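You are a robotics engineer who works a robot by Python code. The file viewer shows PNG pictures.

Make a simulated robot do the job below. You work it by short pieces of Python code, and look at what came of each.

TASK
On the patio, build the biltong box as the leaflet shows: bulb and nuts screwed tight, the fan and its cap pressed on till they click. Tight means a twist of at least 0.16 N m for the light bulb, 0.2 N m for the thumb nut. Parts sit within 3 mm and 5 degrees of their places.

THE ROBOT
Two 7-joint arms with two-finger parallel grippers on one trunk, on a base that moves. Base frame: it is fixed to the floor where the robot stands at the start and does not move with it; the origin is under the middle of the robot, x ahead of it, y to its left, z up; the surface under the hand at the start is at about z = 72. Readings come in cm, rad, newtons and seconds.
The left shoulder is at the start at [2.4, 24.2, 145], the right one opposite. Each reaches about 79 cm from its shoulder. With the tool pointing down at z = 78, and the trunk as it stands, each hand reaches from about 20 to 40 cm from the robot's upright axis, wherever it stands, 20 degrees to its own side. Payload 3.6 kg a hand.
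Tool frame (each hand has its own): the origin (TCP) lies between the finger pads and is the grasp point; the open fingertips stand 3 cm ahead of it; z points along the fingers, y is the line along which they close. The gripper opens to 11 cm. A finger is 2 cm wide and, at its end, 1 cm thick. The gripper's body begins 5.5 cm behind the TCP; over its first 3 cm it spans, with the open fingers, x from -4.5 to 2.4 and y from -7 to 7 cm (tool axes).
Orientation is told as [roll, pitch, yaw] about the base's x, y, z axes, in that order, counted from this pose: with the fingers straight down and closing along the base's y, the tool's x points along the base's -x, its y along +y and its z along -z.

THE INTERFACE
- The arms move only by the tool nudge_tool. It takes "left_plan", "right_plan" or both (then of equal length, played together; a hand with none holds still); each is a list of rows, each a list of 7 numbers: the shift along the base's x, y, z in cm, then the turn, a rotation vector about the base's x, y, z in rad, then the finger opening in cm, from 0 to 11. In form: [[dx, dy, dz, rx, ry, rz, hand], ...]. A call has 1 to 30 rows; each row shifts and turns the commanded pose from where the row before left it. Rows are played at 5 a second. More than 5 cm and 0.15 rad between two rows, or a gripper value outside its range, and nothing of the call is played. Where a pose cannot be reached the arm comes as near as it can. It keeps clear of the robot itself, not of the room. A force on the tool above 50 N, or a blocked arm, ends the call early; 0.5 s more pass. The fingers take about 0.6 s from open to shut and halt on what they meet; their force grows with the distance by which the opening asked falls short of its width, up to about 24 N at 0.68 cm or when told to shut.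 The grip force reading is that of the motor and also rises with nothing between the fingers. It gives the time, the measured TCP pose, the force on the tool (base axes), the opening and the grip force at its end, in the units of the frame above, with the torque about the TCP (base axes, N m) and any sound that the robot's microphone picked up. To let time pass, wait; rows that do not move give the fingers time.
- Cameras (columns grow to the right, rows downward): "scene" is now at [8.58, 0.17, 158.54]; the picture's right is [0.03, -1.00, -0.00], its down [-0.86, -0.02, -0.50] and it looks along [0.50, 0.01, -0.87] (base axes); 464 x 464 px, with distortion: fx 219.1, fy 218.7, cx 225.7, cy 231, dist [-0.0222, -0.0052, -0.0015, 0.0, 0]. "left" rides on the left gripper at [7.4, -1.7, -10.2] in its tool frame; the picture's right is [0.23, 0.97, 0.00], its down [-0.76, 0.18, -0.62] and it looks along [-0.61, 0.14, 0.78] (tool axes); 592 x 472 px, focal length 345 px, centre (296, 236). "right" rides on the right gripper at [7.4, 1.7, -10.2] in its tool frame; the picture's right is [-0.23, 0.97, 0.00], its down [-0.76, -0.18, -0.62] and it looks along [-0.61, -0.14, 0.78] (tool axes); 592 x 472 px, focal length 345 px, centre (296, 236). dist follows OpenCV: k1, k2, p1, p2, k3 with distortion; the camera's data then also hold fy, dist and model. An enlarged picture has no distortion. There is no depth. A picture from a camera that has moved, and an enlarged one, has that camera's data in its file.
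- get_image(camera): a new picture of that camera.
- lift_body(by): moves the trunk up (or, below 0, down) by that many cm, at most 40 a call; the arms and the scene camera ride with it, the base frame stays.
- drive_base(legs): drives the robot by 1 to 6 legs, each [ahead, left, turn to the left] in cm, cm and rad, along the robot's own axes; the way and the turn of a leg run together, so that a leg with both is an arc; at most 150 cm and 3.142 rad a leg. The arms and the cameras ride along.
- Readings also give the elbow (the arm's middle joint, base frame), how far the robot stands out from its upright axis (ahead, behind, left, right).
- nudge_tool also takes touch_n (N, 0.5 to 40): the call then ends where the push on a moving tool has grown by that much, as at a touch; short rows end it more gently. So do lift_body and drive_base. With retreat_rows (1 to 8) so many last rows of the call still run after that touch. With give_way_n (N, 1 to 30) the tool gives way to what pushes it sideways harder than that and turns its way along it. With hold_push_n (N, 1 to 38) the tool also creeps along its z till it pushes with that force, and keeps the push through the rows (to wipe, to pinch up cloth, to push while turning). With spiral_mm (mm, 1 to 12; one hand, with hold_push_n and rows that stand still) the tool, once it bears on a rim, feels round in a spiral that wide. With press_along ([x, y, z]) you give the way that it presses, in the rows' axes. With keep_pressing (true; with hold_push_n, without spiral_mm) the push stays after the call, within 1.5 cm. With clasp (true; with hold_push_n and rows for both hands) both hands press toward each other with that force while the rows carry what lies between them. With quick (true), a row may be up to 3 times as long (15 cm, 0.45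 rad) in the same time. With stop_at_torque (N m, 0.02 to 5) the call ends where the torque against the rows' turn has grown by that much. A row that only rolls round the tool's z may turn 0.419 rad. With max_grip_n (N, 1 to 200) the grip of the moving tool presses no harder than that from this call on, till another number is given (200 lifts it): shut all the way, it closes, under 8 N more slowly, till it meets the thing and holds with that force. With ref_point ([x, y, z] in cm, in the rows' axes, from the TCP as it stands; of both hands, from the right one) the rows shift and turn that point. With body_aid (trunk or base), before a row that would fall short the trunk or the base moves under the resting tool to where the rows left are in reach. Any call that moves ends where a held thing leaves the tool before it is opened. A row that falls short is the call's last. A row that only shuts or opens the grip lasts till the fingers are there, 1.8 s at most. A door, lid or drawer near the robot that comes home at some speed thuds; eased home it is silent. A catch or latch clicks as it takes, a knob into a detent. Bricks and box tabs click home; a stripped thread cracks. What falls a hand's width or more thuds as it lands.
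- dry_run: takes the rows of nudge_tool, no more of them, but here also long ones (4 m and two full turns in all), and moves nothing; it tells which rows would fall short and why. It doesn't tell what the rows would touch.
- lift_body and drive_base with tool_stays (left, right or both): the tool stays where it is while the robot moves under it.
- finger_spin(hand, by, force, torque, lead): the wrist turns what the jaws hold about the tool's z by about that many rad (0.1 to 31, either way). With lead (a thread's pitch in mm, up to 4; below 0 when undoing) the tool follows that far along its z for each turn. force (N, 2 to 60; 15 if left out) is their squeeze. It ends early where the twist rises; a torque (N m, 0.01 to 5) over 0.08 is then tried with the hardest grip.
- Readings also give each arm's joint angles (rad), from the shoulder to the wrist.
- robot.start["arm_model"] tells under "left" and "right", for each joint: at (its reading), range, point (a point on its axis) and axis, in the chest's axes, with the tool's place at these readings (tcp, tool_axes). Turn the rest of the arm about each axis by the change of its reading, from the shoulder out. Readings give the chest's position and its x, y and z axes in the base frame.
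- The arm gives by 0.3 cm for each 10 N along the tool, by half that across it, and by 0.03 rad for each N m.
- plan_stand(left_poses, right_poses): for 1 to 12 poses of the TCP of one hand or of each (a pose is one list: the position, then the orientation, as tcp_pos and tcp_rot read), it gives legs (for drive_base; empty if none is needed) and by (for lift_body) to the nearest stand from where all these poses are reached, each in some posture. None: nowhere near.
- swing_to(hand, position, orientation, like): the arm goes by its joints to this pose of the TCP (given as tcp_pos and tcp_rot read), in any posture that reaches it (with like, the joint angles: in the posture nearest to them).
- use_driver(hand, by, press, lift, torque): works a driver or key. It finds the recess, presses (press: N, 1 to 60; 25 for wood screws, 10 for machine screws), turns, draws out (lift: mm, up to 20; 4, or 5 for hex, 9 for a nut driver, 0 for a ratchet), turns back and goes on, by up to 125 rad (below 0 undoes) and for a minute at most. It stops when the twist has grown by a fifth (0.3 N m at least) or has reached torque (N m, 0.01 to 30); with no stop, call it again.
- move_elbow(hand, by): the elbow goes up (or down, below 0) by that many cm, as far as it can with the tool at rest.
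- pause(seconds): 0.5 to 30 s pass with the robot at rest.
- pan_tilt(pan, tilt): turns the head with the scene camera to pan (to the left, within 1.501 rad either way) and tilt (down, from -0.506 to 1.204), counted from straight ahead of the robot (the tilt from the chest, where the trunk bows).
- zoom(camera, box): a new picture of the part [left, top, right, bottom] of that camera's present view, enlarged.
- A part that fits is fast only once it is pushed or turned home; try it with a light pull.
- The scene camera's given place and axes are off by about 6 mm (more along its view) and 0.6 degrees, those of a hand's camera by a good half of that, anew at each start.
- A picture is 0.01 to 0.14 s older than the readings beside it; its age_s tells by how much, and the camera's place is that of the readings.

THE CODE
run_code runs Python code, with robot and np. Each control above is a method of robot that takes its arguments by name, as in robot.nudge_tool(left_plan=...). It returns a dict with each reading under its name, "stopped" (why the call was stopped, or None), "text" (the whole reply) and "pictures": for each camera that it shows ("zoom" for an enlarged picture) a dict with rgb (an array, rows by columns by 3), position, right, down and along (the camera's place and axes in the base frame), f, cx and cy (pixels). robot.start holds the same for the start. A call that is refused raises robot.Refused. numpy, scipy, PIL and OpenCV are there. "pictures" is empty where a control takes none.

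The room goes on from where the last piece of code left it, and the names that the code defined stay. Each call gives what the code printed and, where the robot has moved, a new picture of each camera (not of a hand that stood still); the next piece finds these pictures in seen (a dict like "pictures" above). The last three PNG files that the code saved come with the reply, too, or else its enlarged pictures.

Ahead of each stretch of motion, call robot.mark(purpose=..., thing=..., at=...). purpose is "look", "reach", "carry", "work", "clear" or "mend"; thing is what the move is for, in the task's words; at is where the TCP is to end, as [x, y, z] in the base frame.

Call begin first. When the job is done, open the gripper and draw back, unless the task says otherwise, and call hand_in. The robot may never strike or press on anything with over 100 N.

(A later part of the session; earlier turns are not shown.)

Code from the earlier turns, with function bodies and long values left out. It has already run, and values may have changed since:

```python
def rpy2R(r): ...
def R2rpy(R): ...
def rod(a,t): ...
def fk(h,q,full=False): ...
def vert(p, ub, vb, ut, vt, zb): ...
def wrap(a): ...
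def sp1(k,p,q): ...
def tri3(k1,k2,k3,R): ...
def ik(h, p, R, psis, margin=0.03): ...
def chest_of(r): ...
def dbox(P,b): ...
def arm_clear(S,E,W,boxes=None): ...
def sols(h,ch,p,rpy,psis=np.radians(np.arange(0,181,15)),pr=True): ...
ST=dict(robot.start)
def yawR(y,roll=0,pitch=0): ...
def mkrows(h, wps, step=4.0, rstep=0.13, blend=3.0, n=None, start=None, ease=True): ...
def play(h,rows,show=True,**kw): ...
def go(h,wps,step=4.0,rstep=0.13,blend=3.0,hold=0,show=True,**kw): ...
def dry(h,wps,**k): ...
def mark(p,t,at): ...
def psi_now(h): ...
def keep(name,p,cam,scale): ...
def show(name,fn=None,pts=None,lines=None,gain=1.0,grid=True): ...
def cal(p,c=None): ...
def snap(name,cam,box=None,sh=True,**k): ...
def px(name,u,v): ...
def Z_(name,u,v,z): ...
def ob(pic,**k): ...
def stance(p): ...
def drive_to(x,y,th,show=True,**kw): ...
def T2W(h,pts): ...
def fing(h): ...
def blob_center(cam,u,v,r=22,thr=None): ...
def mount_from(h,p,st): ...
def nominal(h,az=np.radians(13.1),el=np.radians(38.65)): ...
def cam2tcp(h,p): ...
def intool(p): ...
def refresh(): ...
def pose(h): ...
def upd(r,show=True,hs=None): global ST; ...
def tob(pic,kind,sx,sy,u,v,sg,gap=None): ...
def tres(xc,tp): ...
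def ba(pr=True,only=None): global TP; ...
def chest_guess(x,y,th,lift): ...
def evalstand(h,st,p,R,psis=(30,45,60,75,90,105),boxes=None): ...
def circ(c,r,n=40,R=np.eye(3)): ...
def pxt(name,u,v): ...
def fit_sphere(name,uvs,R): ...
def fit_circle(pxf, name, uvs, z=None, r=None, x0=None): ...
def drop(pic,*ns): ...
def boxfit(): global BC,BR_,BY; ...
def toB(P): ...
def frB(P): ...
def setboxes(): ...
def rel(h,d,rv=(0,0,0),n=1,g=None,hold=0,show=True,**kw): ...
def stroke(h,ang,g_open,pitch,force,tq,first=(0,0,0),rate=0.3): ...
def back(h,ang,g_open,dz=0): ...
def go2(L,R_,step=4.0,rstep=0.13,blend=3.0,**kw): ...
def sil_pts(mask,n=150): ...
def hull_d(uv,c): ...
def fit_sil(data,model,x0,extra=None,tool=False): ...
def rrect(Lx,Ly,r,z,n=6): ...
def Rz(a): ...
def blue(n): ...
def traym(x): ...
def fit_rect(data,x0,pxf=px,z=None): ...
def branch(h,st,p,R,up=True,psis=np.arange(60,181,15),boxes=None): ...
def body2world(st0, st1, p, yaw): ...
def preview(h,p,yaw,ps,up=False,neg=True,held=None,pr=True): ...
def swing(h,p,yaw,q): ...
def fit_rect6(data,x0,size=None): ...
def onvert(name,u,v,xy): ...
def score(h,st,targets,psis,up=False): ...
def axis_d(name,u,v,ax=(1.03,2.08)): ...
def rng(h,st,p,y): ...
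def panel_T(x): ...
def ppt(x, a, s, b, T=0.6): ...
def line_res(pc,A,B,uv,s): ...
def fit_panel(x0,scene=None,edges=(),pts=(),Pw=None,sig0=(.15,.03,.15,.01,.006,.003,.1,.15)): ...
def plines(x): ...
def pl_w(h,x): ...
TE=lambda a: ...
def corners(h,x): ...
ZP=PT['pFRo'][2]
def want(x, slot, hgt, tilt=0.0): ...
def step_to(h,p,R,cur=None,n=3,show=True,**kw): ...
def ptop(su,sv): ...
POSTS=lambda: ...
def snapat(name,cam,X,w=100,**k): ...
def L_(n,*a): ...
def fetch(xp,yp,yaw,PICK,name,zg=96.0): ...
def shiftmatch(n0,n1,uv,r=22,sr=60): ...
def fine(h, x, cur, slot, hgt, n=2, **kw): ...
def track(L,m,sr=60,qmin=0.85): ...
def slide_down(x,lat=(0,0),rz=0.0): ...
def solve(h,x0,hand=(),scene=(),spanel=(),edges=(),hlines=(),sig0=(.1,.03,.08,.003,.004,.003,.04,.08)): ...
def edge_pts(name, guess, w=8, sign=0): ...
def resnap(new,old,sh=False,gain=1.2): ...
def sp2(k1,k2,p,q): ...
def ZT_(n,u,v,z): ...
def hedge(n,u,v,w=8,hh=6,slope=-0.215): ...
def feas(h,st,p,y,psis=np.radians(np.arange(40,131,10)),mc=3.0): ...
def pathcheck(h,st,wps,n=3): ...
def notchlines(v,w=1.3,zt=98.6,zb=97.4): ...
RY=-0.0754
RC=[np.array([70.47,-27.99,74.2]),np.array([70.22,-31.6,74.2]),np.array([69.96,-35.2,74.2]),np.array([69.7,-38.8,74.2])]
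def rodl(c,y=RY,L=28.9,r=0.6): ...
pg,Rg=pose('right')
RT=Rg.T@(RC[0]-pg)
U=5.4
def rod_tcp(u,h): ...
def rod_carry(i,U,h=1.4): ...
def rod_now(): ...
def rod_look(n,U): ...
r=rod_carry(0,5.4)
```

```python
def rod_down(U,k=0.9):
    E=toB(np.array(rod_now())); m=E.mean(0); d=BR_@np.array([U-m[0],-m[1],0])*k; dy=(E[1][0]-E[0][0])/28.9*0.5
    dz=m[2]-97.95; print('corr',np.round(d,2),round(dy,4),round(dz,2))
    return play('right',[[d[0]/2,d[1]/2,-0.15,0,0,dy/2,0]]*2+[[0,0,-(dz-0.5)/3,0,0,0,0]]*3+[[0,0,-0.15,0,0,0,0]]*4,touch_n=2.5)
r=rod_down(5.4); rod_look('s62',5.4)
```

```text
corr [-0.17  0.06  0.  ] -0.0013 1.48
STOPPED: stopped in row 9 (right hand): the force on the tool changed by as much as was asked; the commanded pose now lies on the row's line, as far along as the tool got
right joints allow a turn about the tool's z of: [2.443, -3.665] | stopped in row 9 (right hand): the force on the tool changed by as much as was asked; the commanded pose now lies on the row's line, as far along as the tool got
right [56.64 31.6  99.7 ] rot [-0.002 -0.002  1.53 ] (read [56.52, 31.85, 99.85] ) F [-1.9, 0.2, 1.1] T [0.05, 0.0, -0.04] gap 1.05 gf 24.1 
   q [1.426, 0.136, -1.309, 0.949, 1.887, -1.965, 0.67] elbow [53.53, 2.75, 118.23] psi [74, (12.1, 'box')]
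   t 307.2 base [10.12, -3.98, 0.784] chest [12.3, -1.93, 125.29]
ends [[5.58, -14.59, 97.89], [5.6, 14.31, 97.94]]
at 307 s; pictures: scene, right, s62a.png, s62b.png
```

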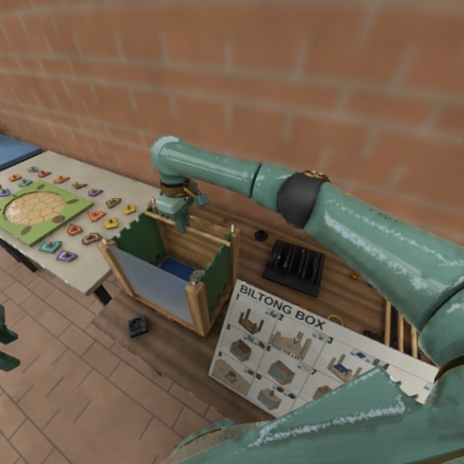

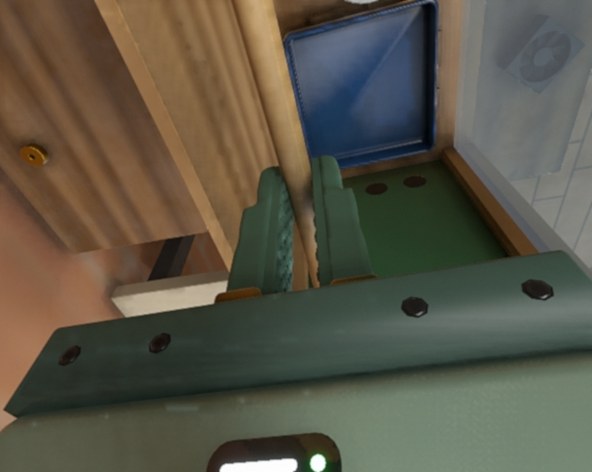

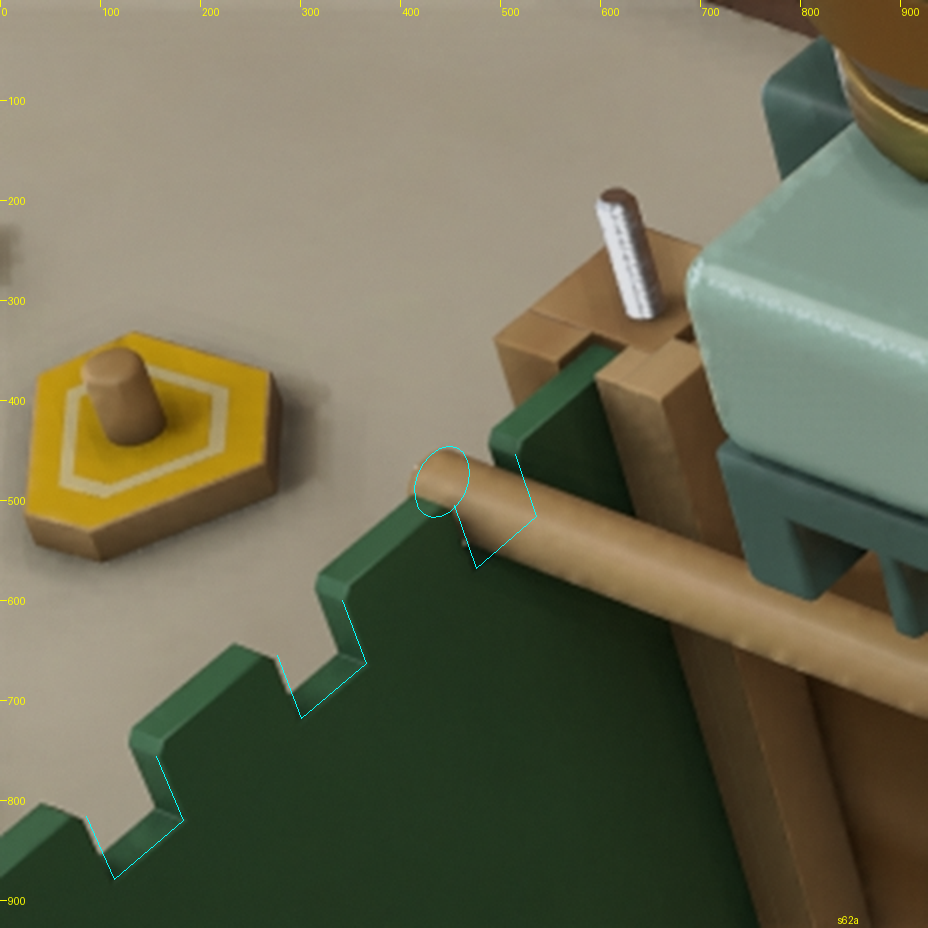

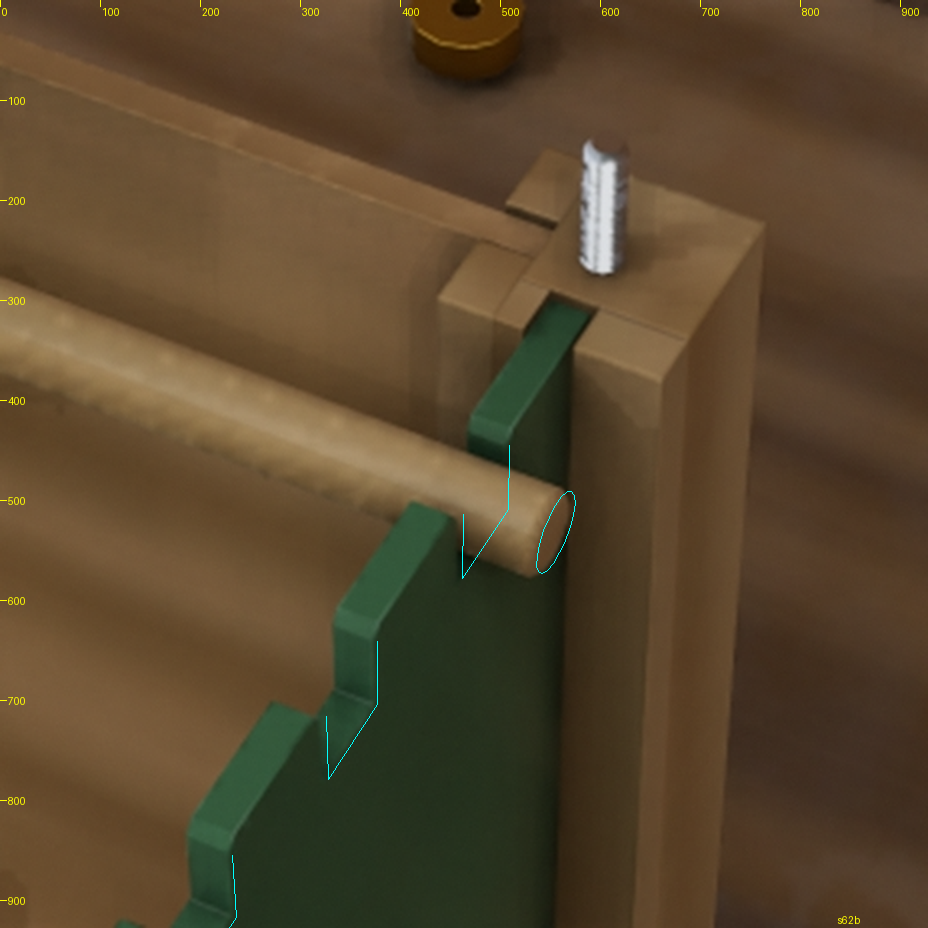

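```python
def rod_next(i):
    global RT
    p,R=pose('right')
    mark('clear','rod',p+[0,0,6])
    play('right',[[0,0,0,0,0,0,2.4]]*2,show=False)
    mark('reach','rod',RC[i]+[0,0,1.85])
    r=go('right',[(p+[0,0,6],None,2.4),([max(p[0]+3,55),20,107],1.35,2.6),([66,-3,106],0.7,2.6),([70,RC[i][1]+5,95],0.05,2.6),(RC[i]+[0,0,10],RY,2.6),(RC[i]+[0,0,5.5],RY,2.6)],show=False)
    assert not r['stopped']
    print(np.round(pose('right')[0]-RC[i],2),ST['right_elbow'])
    r=go('right',[(RC[i]+[0,0,1.85],RY,2.6)],step=1.5,touch_n=6,show=False)
    assert not r['stopped']
    r=play('right',[[0,0,0,0,0,0,0]]*2)
    pg,Rg=pose('right'); RT=Rg.T@(RC[i]-pg); print('rod centre in tool',RT); RT[1]=0
    assert 0.8<r['right_finger_gap']<1.3
rod_next(1)
r=rod_carry(1,1.8); rod_look('s63',1.8); snapat('s63c','scene',frB([0,0,ZP]),170)
```

```text
[0.05 0.24 5.63] [54.3, -38.16, 122.05]
right joints allow a turn about the tool's z of: [2.443, -3.665]
right [ 69.99 -31.66  75.84] rot [ 0.004 -0.    -0.073] (read [70.0, -31.64, 75.94] ) F [0.1, 0.6, 0.3] T [0.0, 0.0, -0.01] gap 1.09 gf 23.8 
   q [0.911, 1.433, -1.908, 1.293, 2.037, -0.585, 0.702] elbow [55.78, -35.78, 119.57] psi [139, (12.2, 'leaf1')]
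   t 316.4 base [10.12, -3.98, 0.784] chest [12.34, -1.95, 125.29]
rod centre in tool [-0.221  0.071  1.637]
right joints allow a turn about the tool's z of: [2.269, -3.84]
right [ 52.92  31.75 101.29] rot [-0.004 -0.005  1.531] (read [52.97, 31.82, 101.5] ) F [-0.1, 0.0, 0.0] T [0.03, -0.02, -0.01] gap 1.09 gf 23.7 
   q [1.456, 0.148, -1.358, 1.096, 1.957, -1.993, 0.829] elbow [53.8, 2.93, 119.11] psi [77, (13.7, 'box')]
   t 322.2 base [10.12, -3.98, 0.784] chest [12.32, -1.92, 125.32]
ends [[1.86, -14.55, 99.59], [1.85, 14.35, 99.72]]
at 322 s; pictures: scene, right, s63a.png, s63b.png, s63c.png
```

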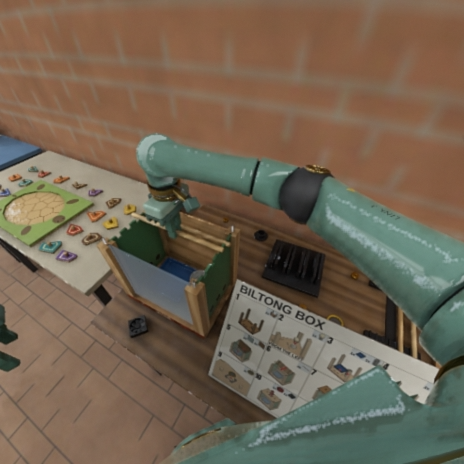

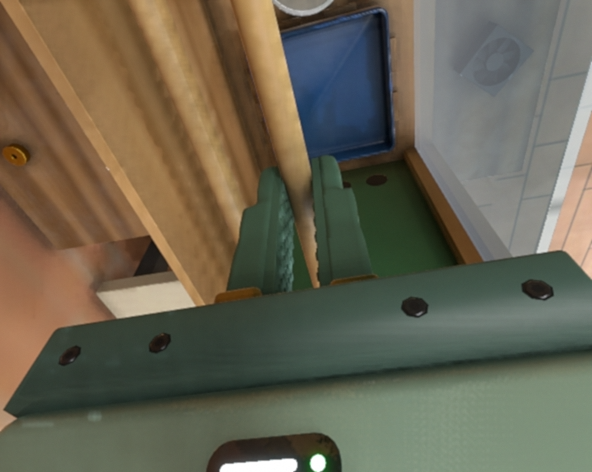

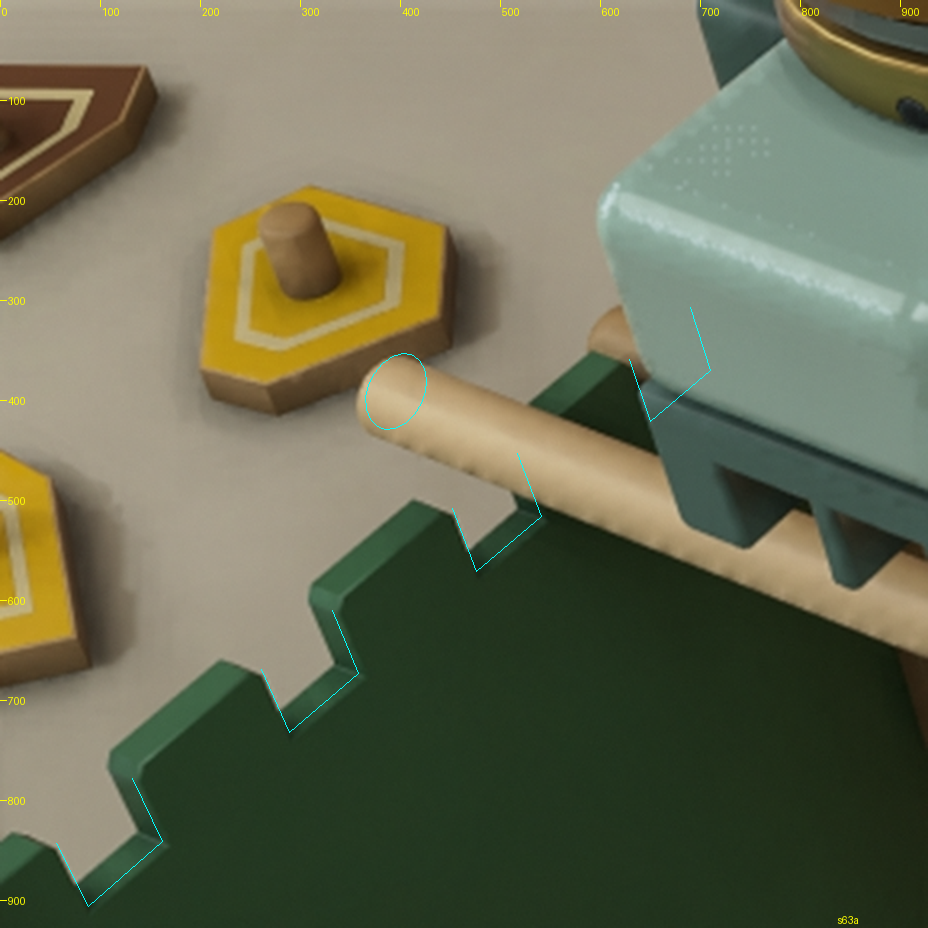

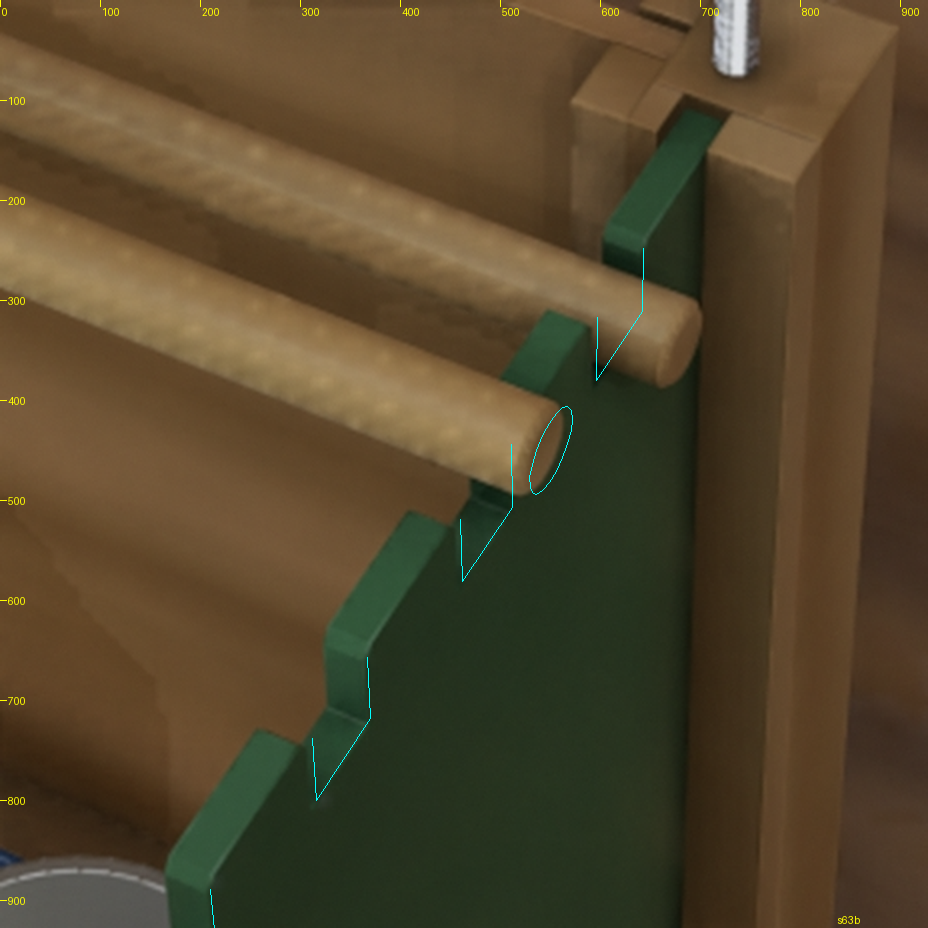

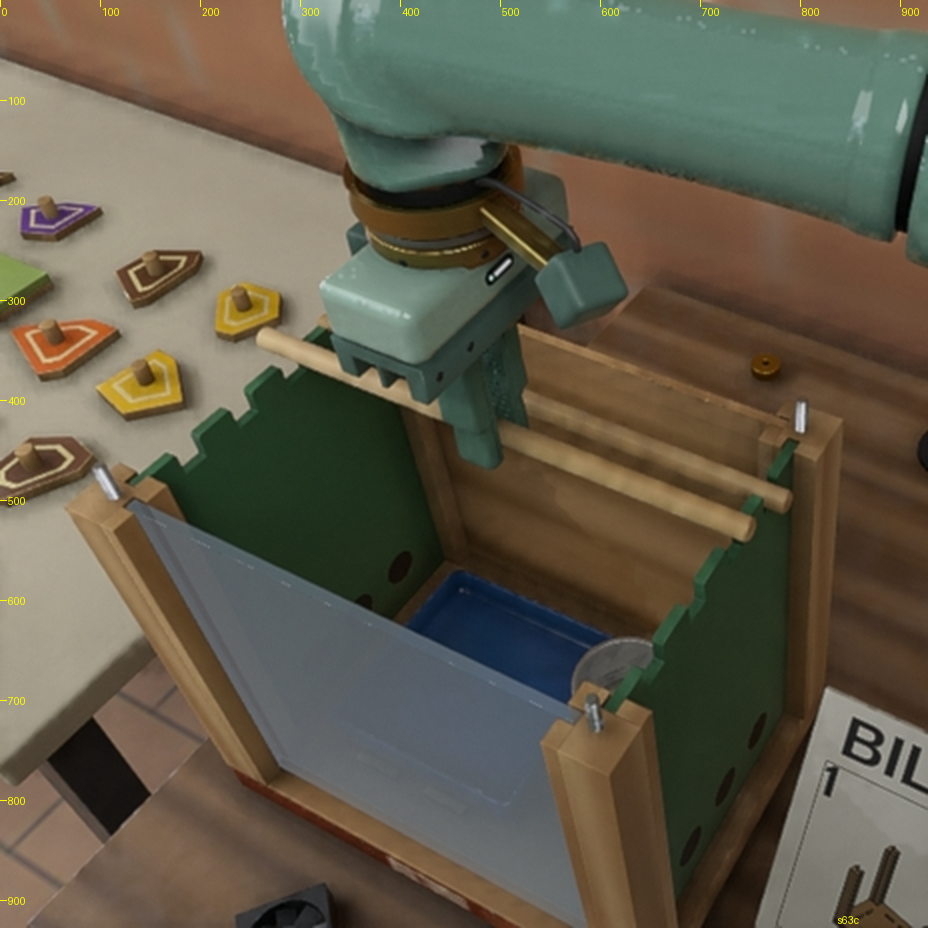

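```python
RT[0]-=0.1
r=rod_down(1.8); rod_look('s64',1.8)
```

```text
corr [-0.05  0.01  0.  ] -0.0002 1.71
STOPPED: stopped in row 8 (right hand): the force on the tool changed by as much as was asked; the commanded pose now lies on the row's line, as far along as the tool got
right joints allow a turn about the tool's z of: [2.269, -3.84] | stopped in row 8 (right hand): the force on the tool changed by as much as was asked; the commanded pose now lies on the row's line, as far along as the tool got
right [53.09 31.97 99.5 ] rot [-0.001 -0.004  1.529] (read [52.85, 31.93, 99.71] ) F [-0.6, -0.1, 0.3] T [-0.07, -0.01, -0.09] gap 1.09 gf 24.4 
   q [1.426, 0.14, -1.36, 1.073, 1.913, -1.958, 0.798] elbow [53.55, 2.92, 118.21] psi [77, (12.0, 'box')]
   t 324.3 base [10.12, -3.98, 0.784] chest [12.3, -1.94, 125.32]
ends [[2.0, -14.24, 97.81], [2.04, 14.66, 97.93]]
at 324 s; pictures: scene, right, s64a.png, s64b.png
```

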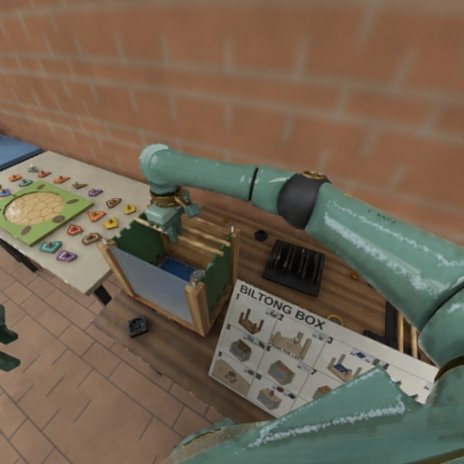

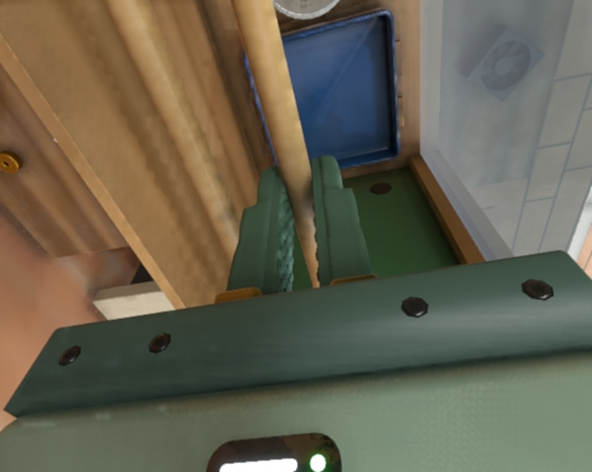

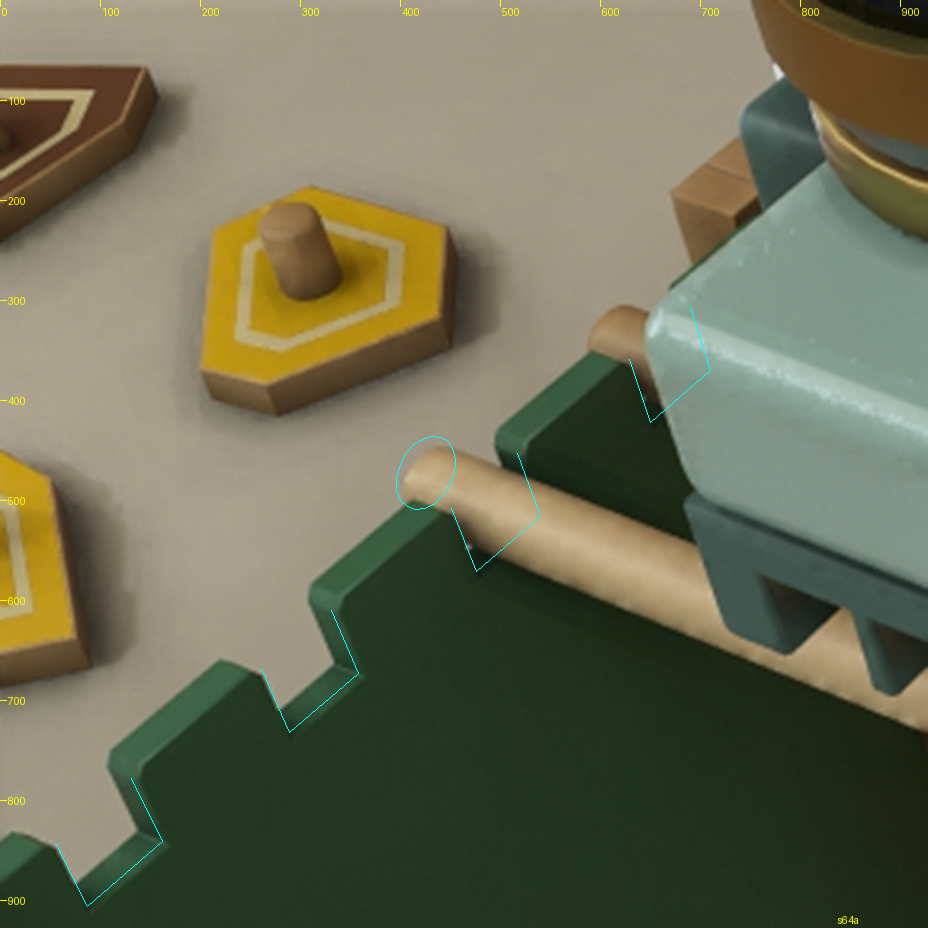

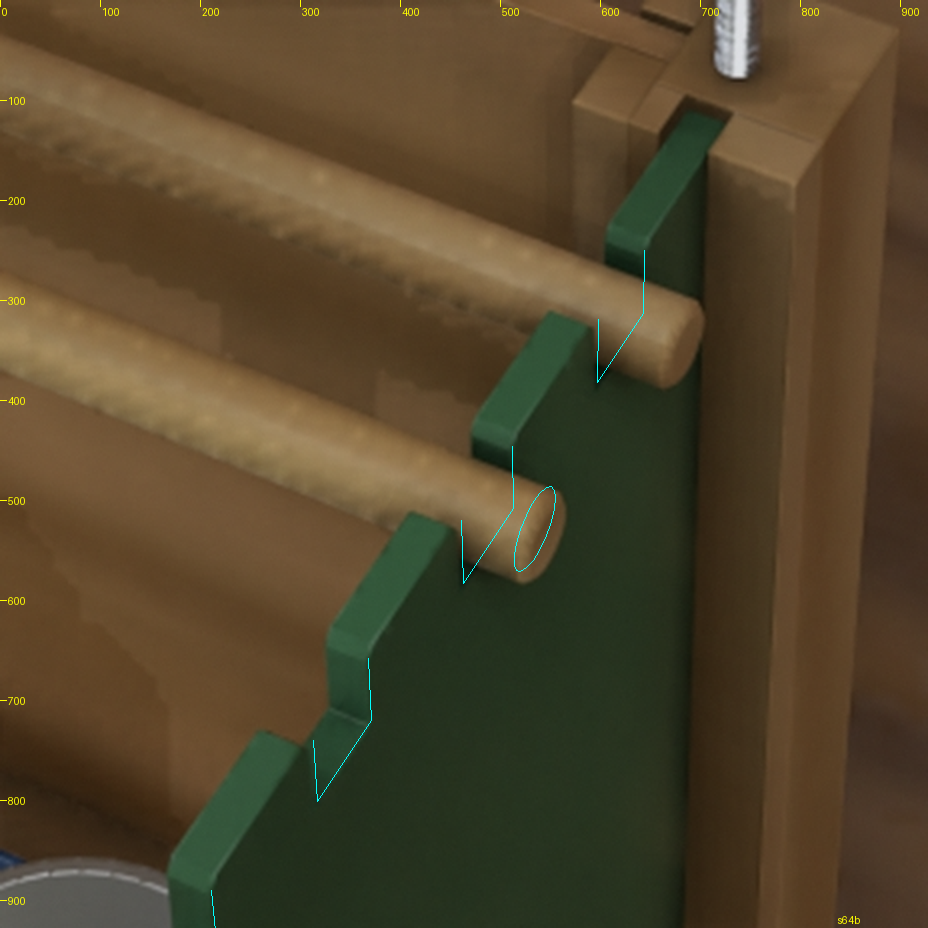

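```python
rod_next(2)
r=rod_carry(2,-1.8); rod_look('s65',-1.8)
```

```text
[0.09 0.07 5.24] [54.2, -38.55, 122.54]
right joints allow a turn about the tool's z of: [2.618, -3.491]
right [ 69.84 -35.23  76.01] rot [-0.005 -0.003 -0.07 ] (read [69.95, -35.11, 75.97] ) F [0.5, 0.1, -0.1] T [-0.01, 0.01, -0.02] gap 1.09 gf 23.9 
   q [1.025, 1.442, -2.117, 1.236, 2.241, -0.527, 0.471] elbow [55.55, -36.31, 120.28] psi [146, (12.7, 'leaf1')]
   t 333.6 base [10.12, -3.98, 0.784] chest [12.32, -1.91, 125.47]
rod centre in tool [-0.11   0.046  1.812]
right joints allow a turn about the tool's z of: [2.618, -4.014]
right [ 49.27  32.23 101.22] rot [0.004 0.002 1.527] (read [49.22, 32.36, 101.31] ) F [0.2, 0.5, -0.1] T [-0.03, 0.0, 0.03] gap 1.09 gf 24.2 
   q [1.429, 0.112, -1.339, 1.164, 1.958, -2.039, 0.949] elbow [52.68, 3.74, 118.56] psi [75, (13.3, 'leaf1')]
   t 339.5 base [10.12, -3.98, 0.784] chest [12.32, -1.86, 125.42]
ends [[-1.88, -14.34, 99.43], [-1.77, 14.56, 99.38]]
at 340 s; pictures: scene, right, s65a.png, s65b.png
```

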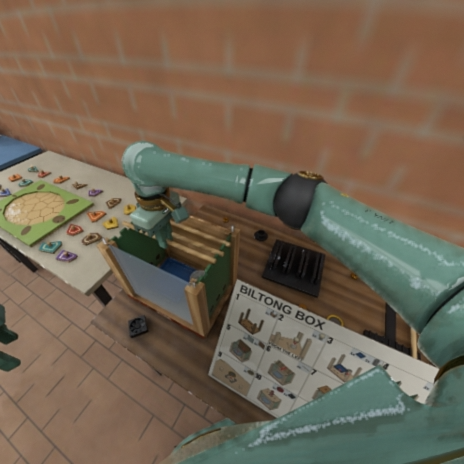

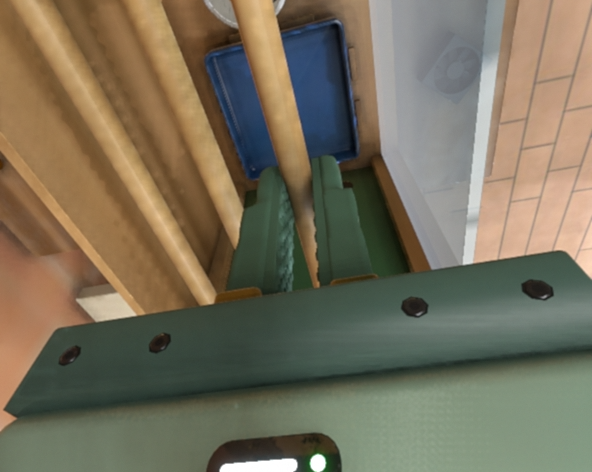

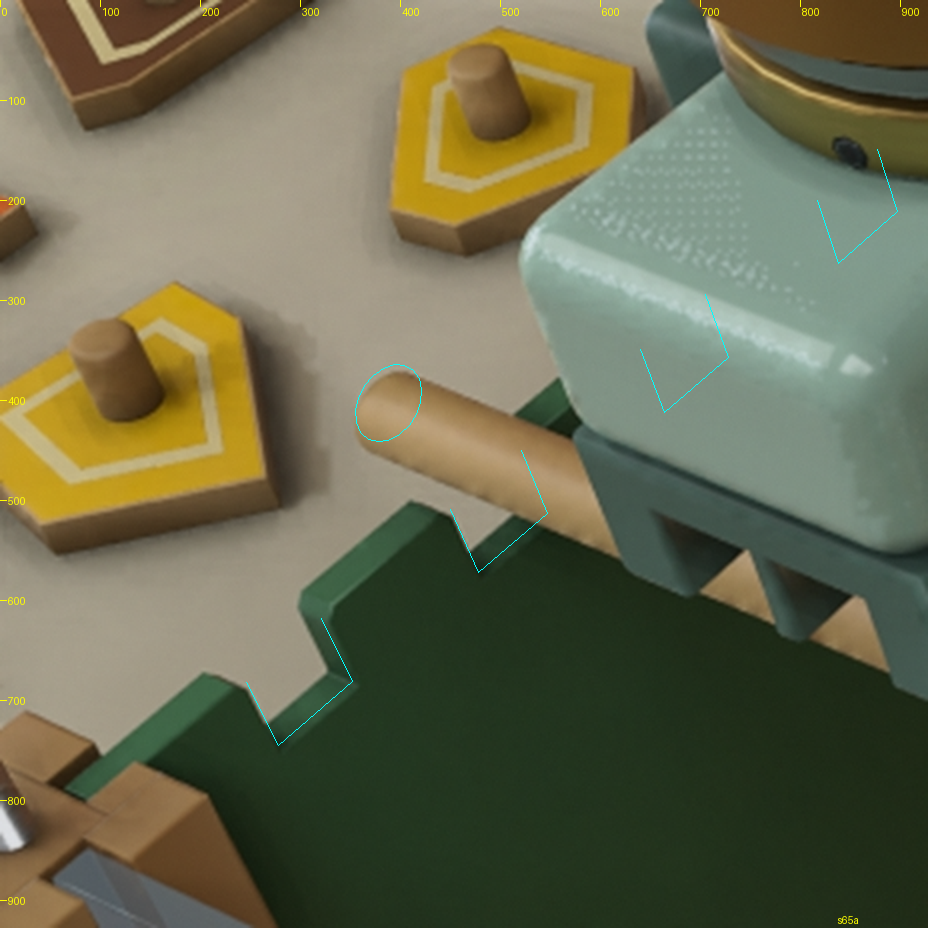

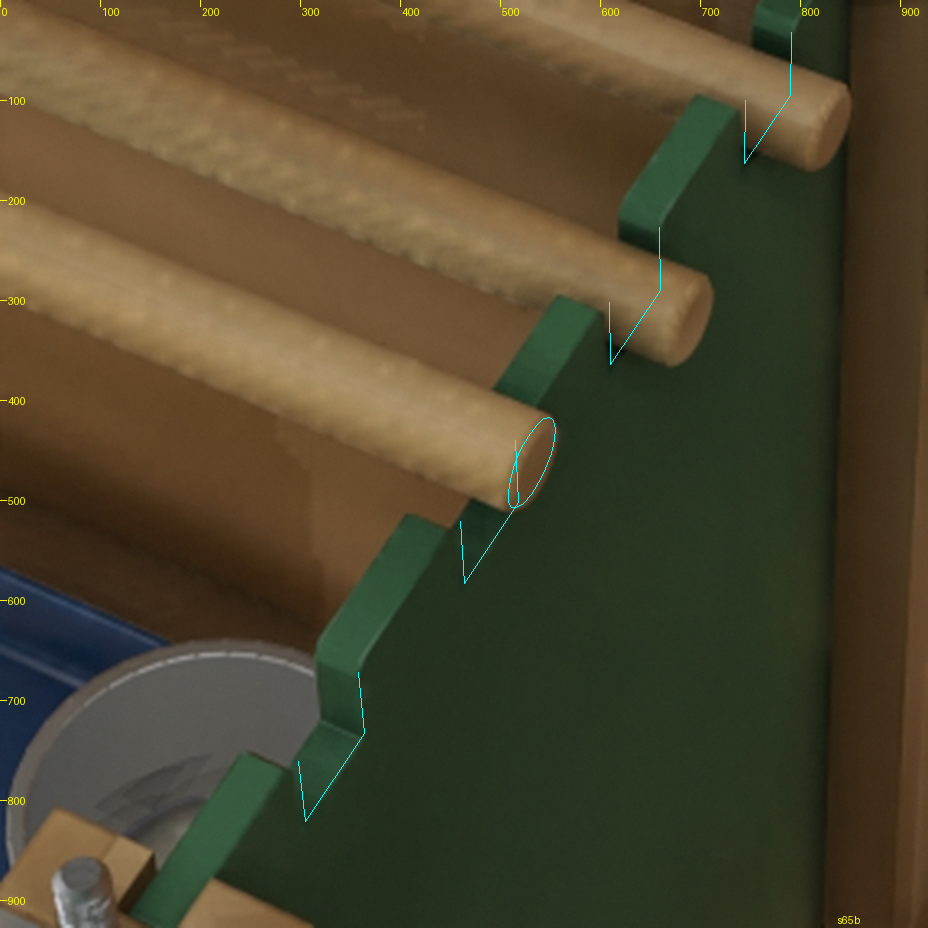

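```python
RT[1]=0.07
r=rod_down(-1.8); rod_look('s66',-1.8)
```

```text
corr [ 0.08 -0.1   0.  ] 0.0019 1.46
STOPPED: stopped in row 9 (right hand): the force on the tool changed by as much as was asked; the commanded pose now lies on the row's line, as far along as the tool got
right joints allow a turn about the tool's z of: [2.618, -4.014] | stopped in row 9 (right hand): the force on the tool changed by as much as was asked; the commanded pose now lies on the row's line, as far along as the tool got
right [49.25 31.98 99.79] rot [ 0.004 -0.002  1.527] (read [49.3, 32.18, 99.84] ) F [0.7, -0.4, -0.3] T [-0.01, 0.0, -0.01] gap 1.09 gf 23.8 
   q [1.4, 0.117, -1.342, 1.164, 1.92, -2.009, 0.929] elbow [53.07, 3.28, 117.34] psi [75, (12.2, 'box')]
   t 341.9 base [10.12, -3.98, 0.784] chest [12.32, -1.87, 125.42]
ends [[-1.95, -14.59, 97.95], [-1.86, 14.31, 98.0]]
at 342 s; pictures: scene, right, s66a.png, s66b.png
```

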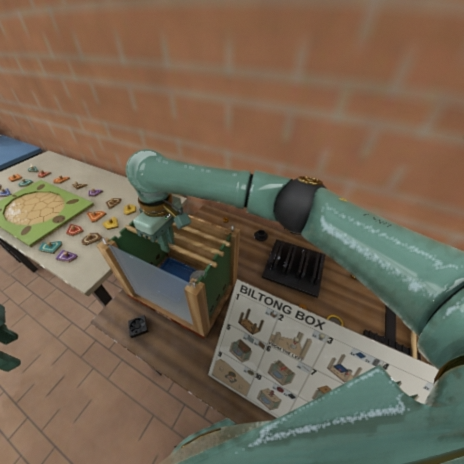

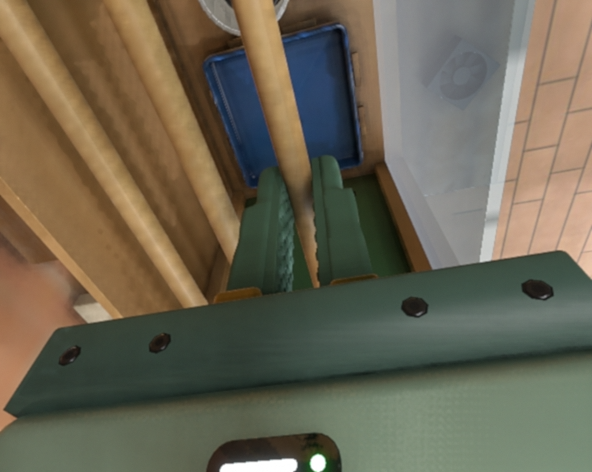

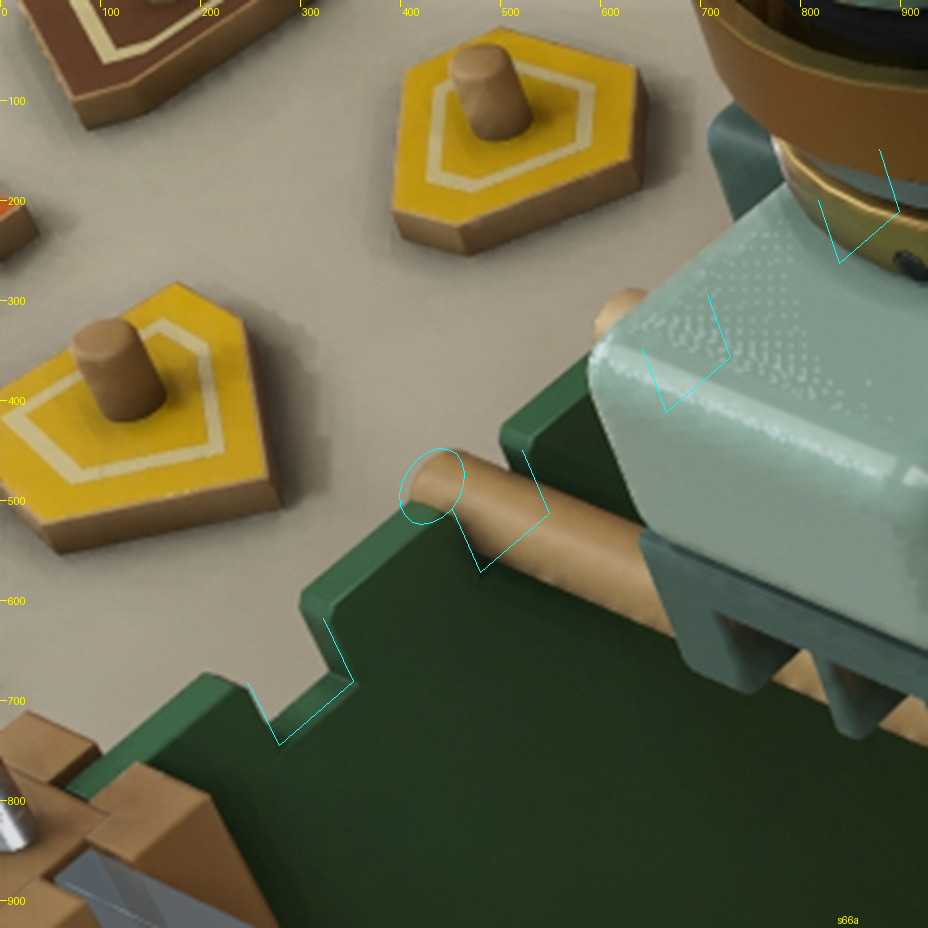

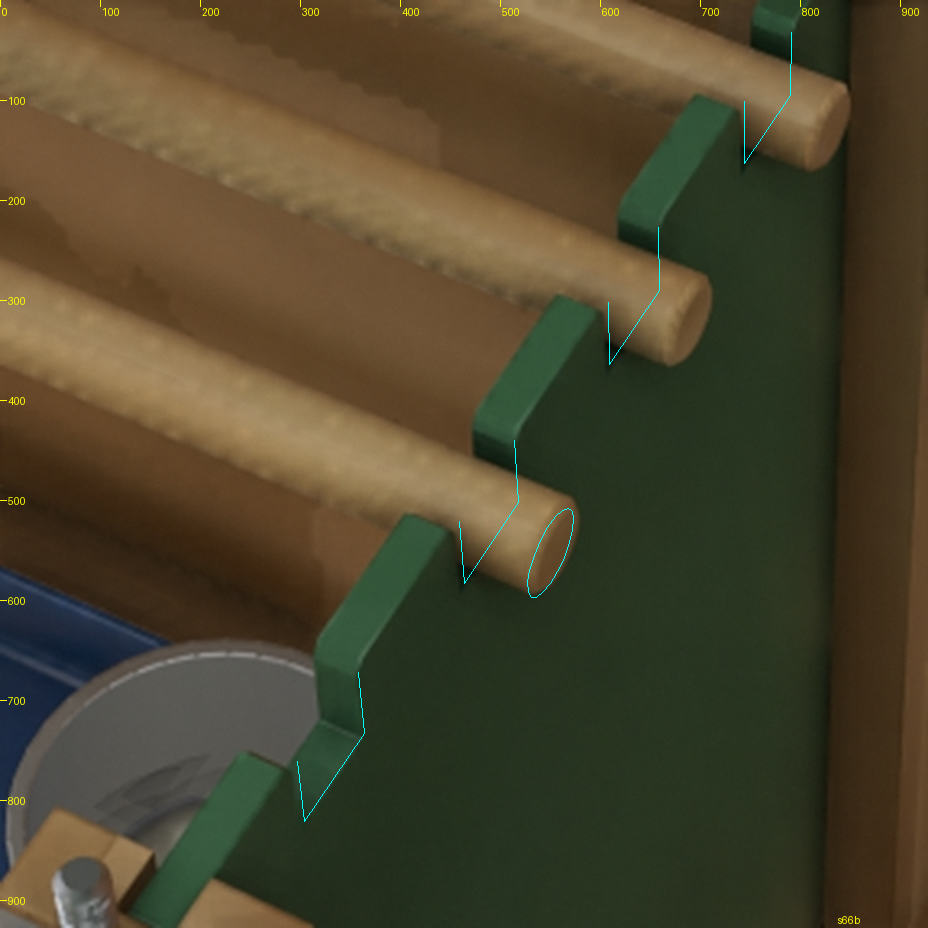

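```python
play('right',[[0.0,0.12,0.02,0,0,0,0]],show=False)
rod_next(3)
r=rod_carry(3,-5.4); rod_look('s67',-5.4)
```

```text
[-0.05 -0.03  5.46] [53.27, -38.94, 122.92]
right joints allow a turn about the tool's z of: [2.967, -3.316]
right [ 69.73 -38.62  76.06] rot [ 0.005  0.007 -0.079] (read [69.81, -38.71, 76.14] ) F [0.4, 0.1, -0.1] T [0.0, -0.04, 0.02] gap 1.07 gf 24.1 
   q [0.923, 1.452, -2.077, 1.145, 2.501, -0.546, 0.215] elbow [55.03, -36.83, 120.1] psi [151, (13.1, 'leaf1')]
   t 352.4 base [10.12, -3.98, 0.784] chest [12.37, -1.77, 125.47]
rod centre in tool [ 0.006 -0.193  1.856]
right joints allow a turn about the tool's z of: [2.618, -4.189]
right [ 45.66  32.43 101.17] rot [-0.004 -0.004  1.53 ] (read [45.7, 32.49, 101.2] ) F [0.7, -0.1, -0.9] T [-0.02, 0.0, -0.01] gap 1.07 gf 23.9 
   q [1.36, 0.065, -1.258, 1.237, 1.918, -2.145, 1.087] elbow [51.74, 4.4, 116.43] psi [69, (11.2, 'leaf1')]
   t 358.7 base [10.12, -3.98, 0.784] chest [12.36, -1.73, 125.5]
ends [[-5.43, -14.4, 99.25], [-5.42, 14.5, 99.37]]
at 359 s; pictures: scene, right, s67a.png, s67b.png
```

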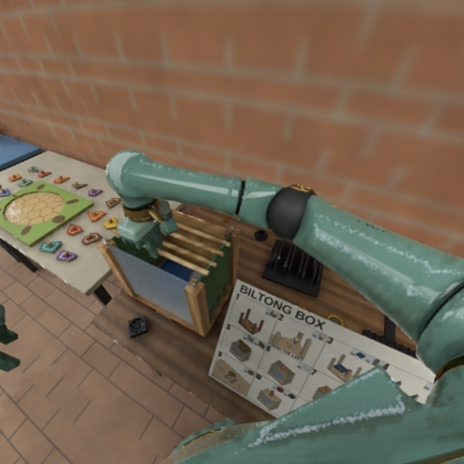

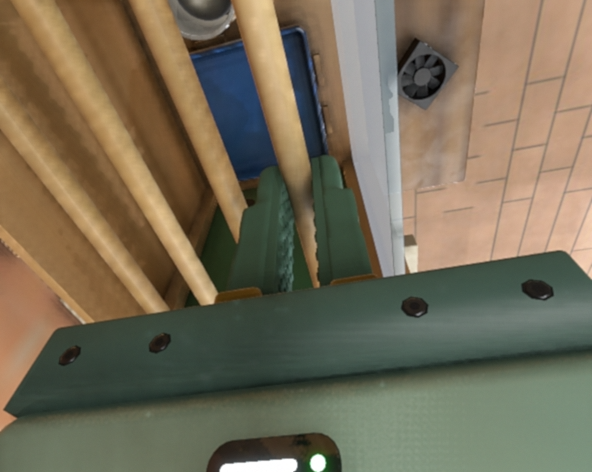

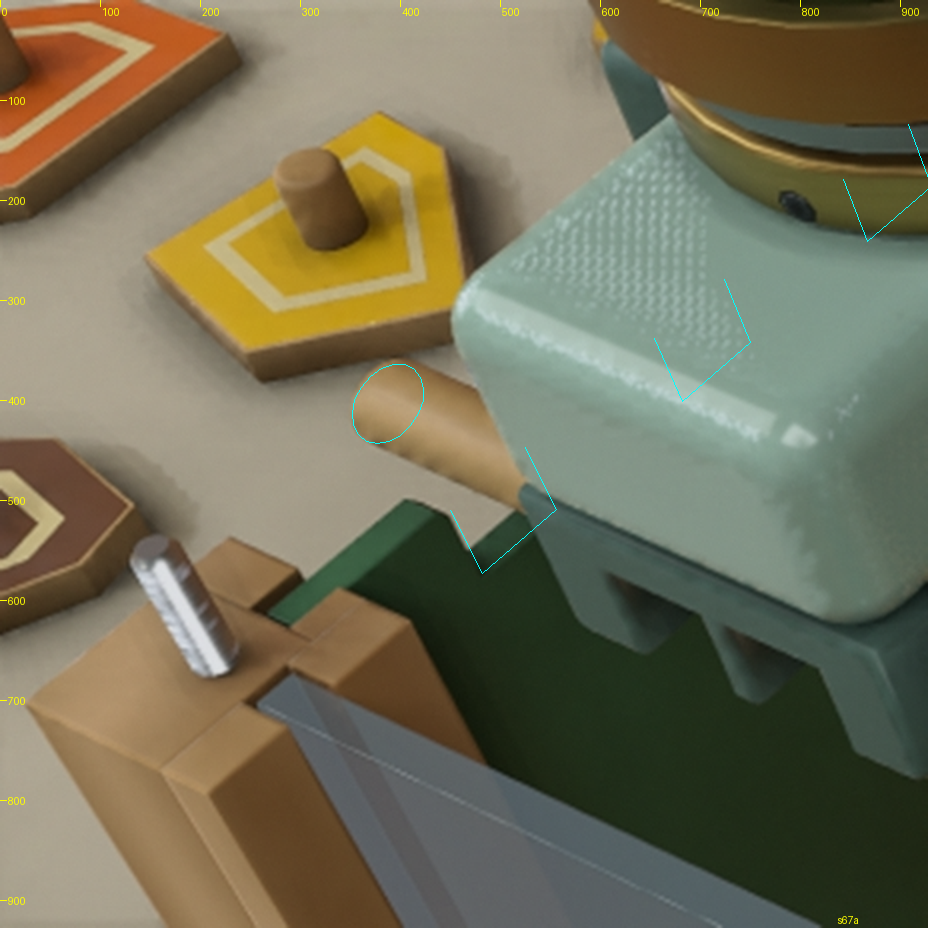

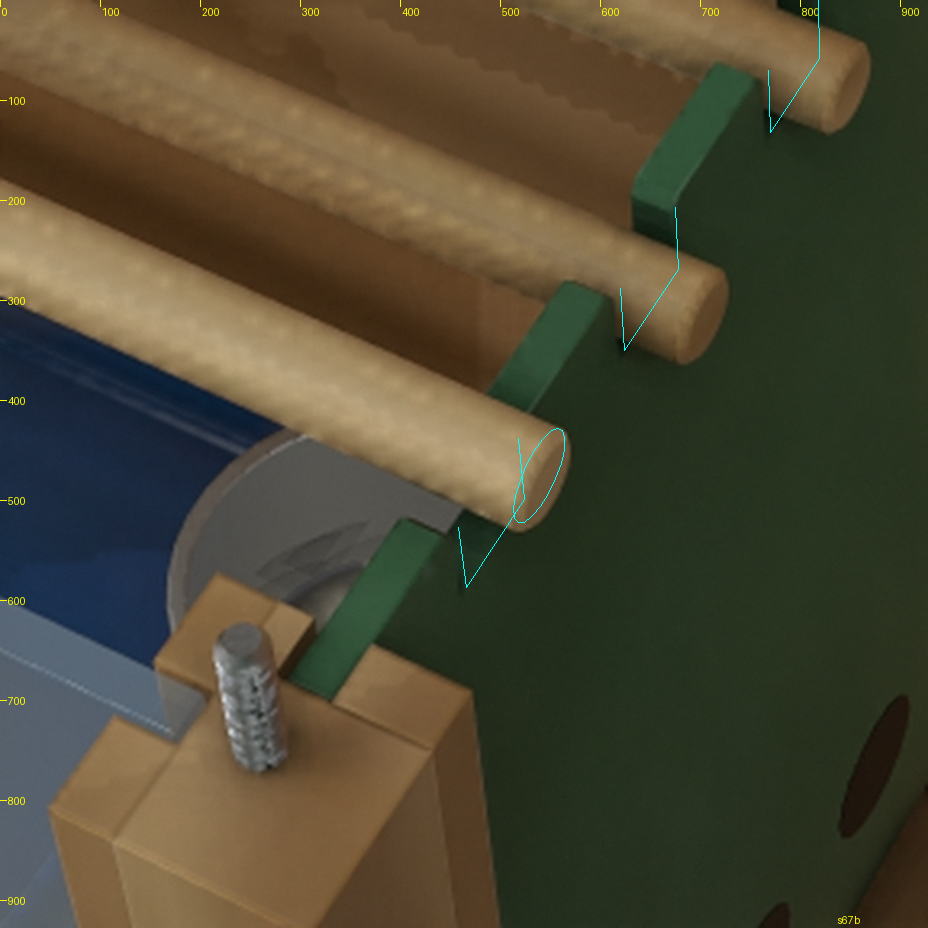

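```python
RT[0]+=0.04
r=rod_down(-5.4); rod_look('s68',-5.4); snap('r68f','right',[380,30,480,110])
```

```text
corr [ 0.02 -0.01  0.  ] 0.0002 1.36
STOPPED: stopped in row 9 (right hand): the force on the tool changed by as much as was asked; the commanded pose now lies on the row's line, as far along as the tool got
right joints allow a turn about the tool's z of: [2.094, -4.189] | stopped in row 9 (right hand): the force on the tool changed by as much as was asked; the commanded pose now lies on the row's line, as far along as the tool got
right [45.67 32.35 99.69] rot [-0.006 -0.004  1.529] (read [45.67, 32.33, 99.93] ) F [0.7, 0.6, -0.7] T [-0.01, 0.02, -0.02] gap 1.07 gf 23.6 
   q [1.332, 0.068, -1.262, 1.239, 1.881, -2.119, 1.07] elbow [51.32, 4.05, 115.74] psi [69, (10.3, 'leaf1')]
   t 361.0 base [10.12, -3.98, 0.784] chest [12.36, -1.73, 125.5]
ends [[-5.43, -14.51, 97.77], [-5.39, 14.39, 97.9]]
at 361 s; pictures: scene, right, s68a.png, s68b.png, r68f.png
```

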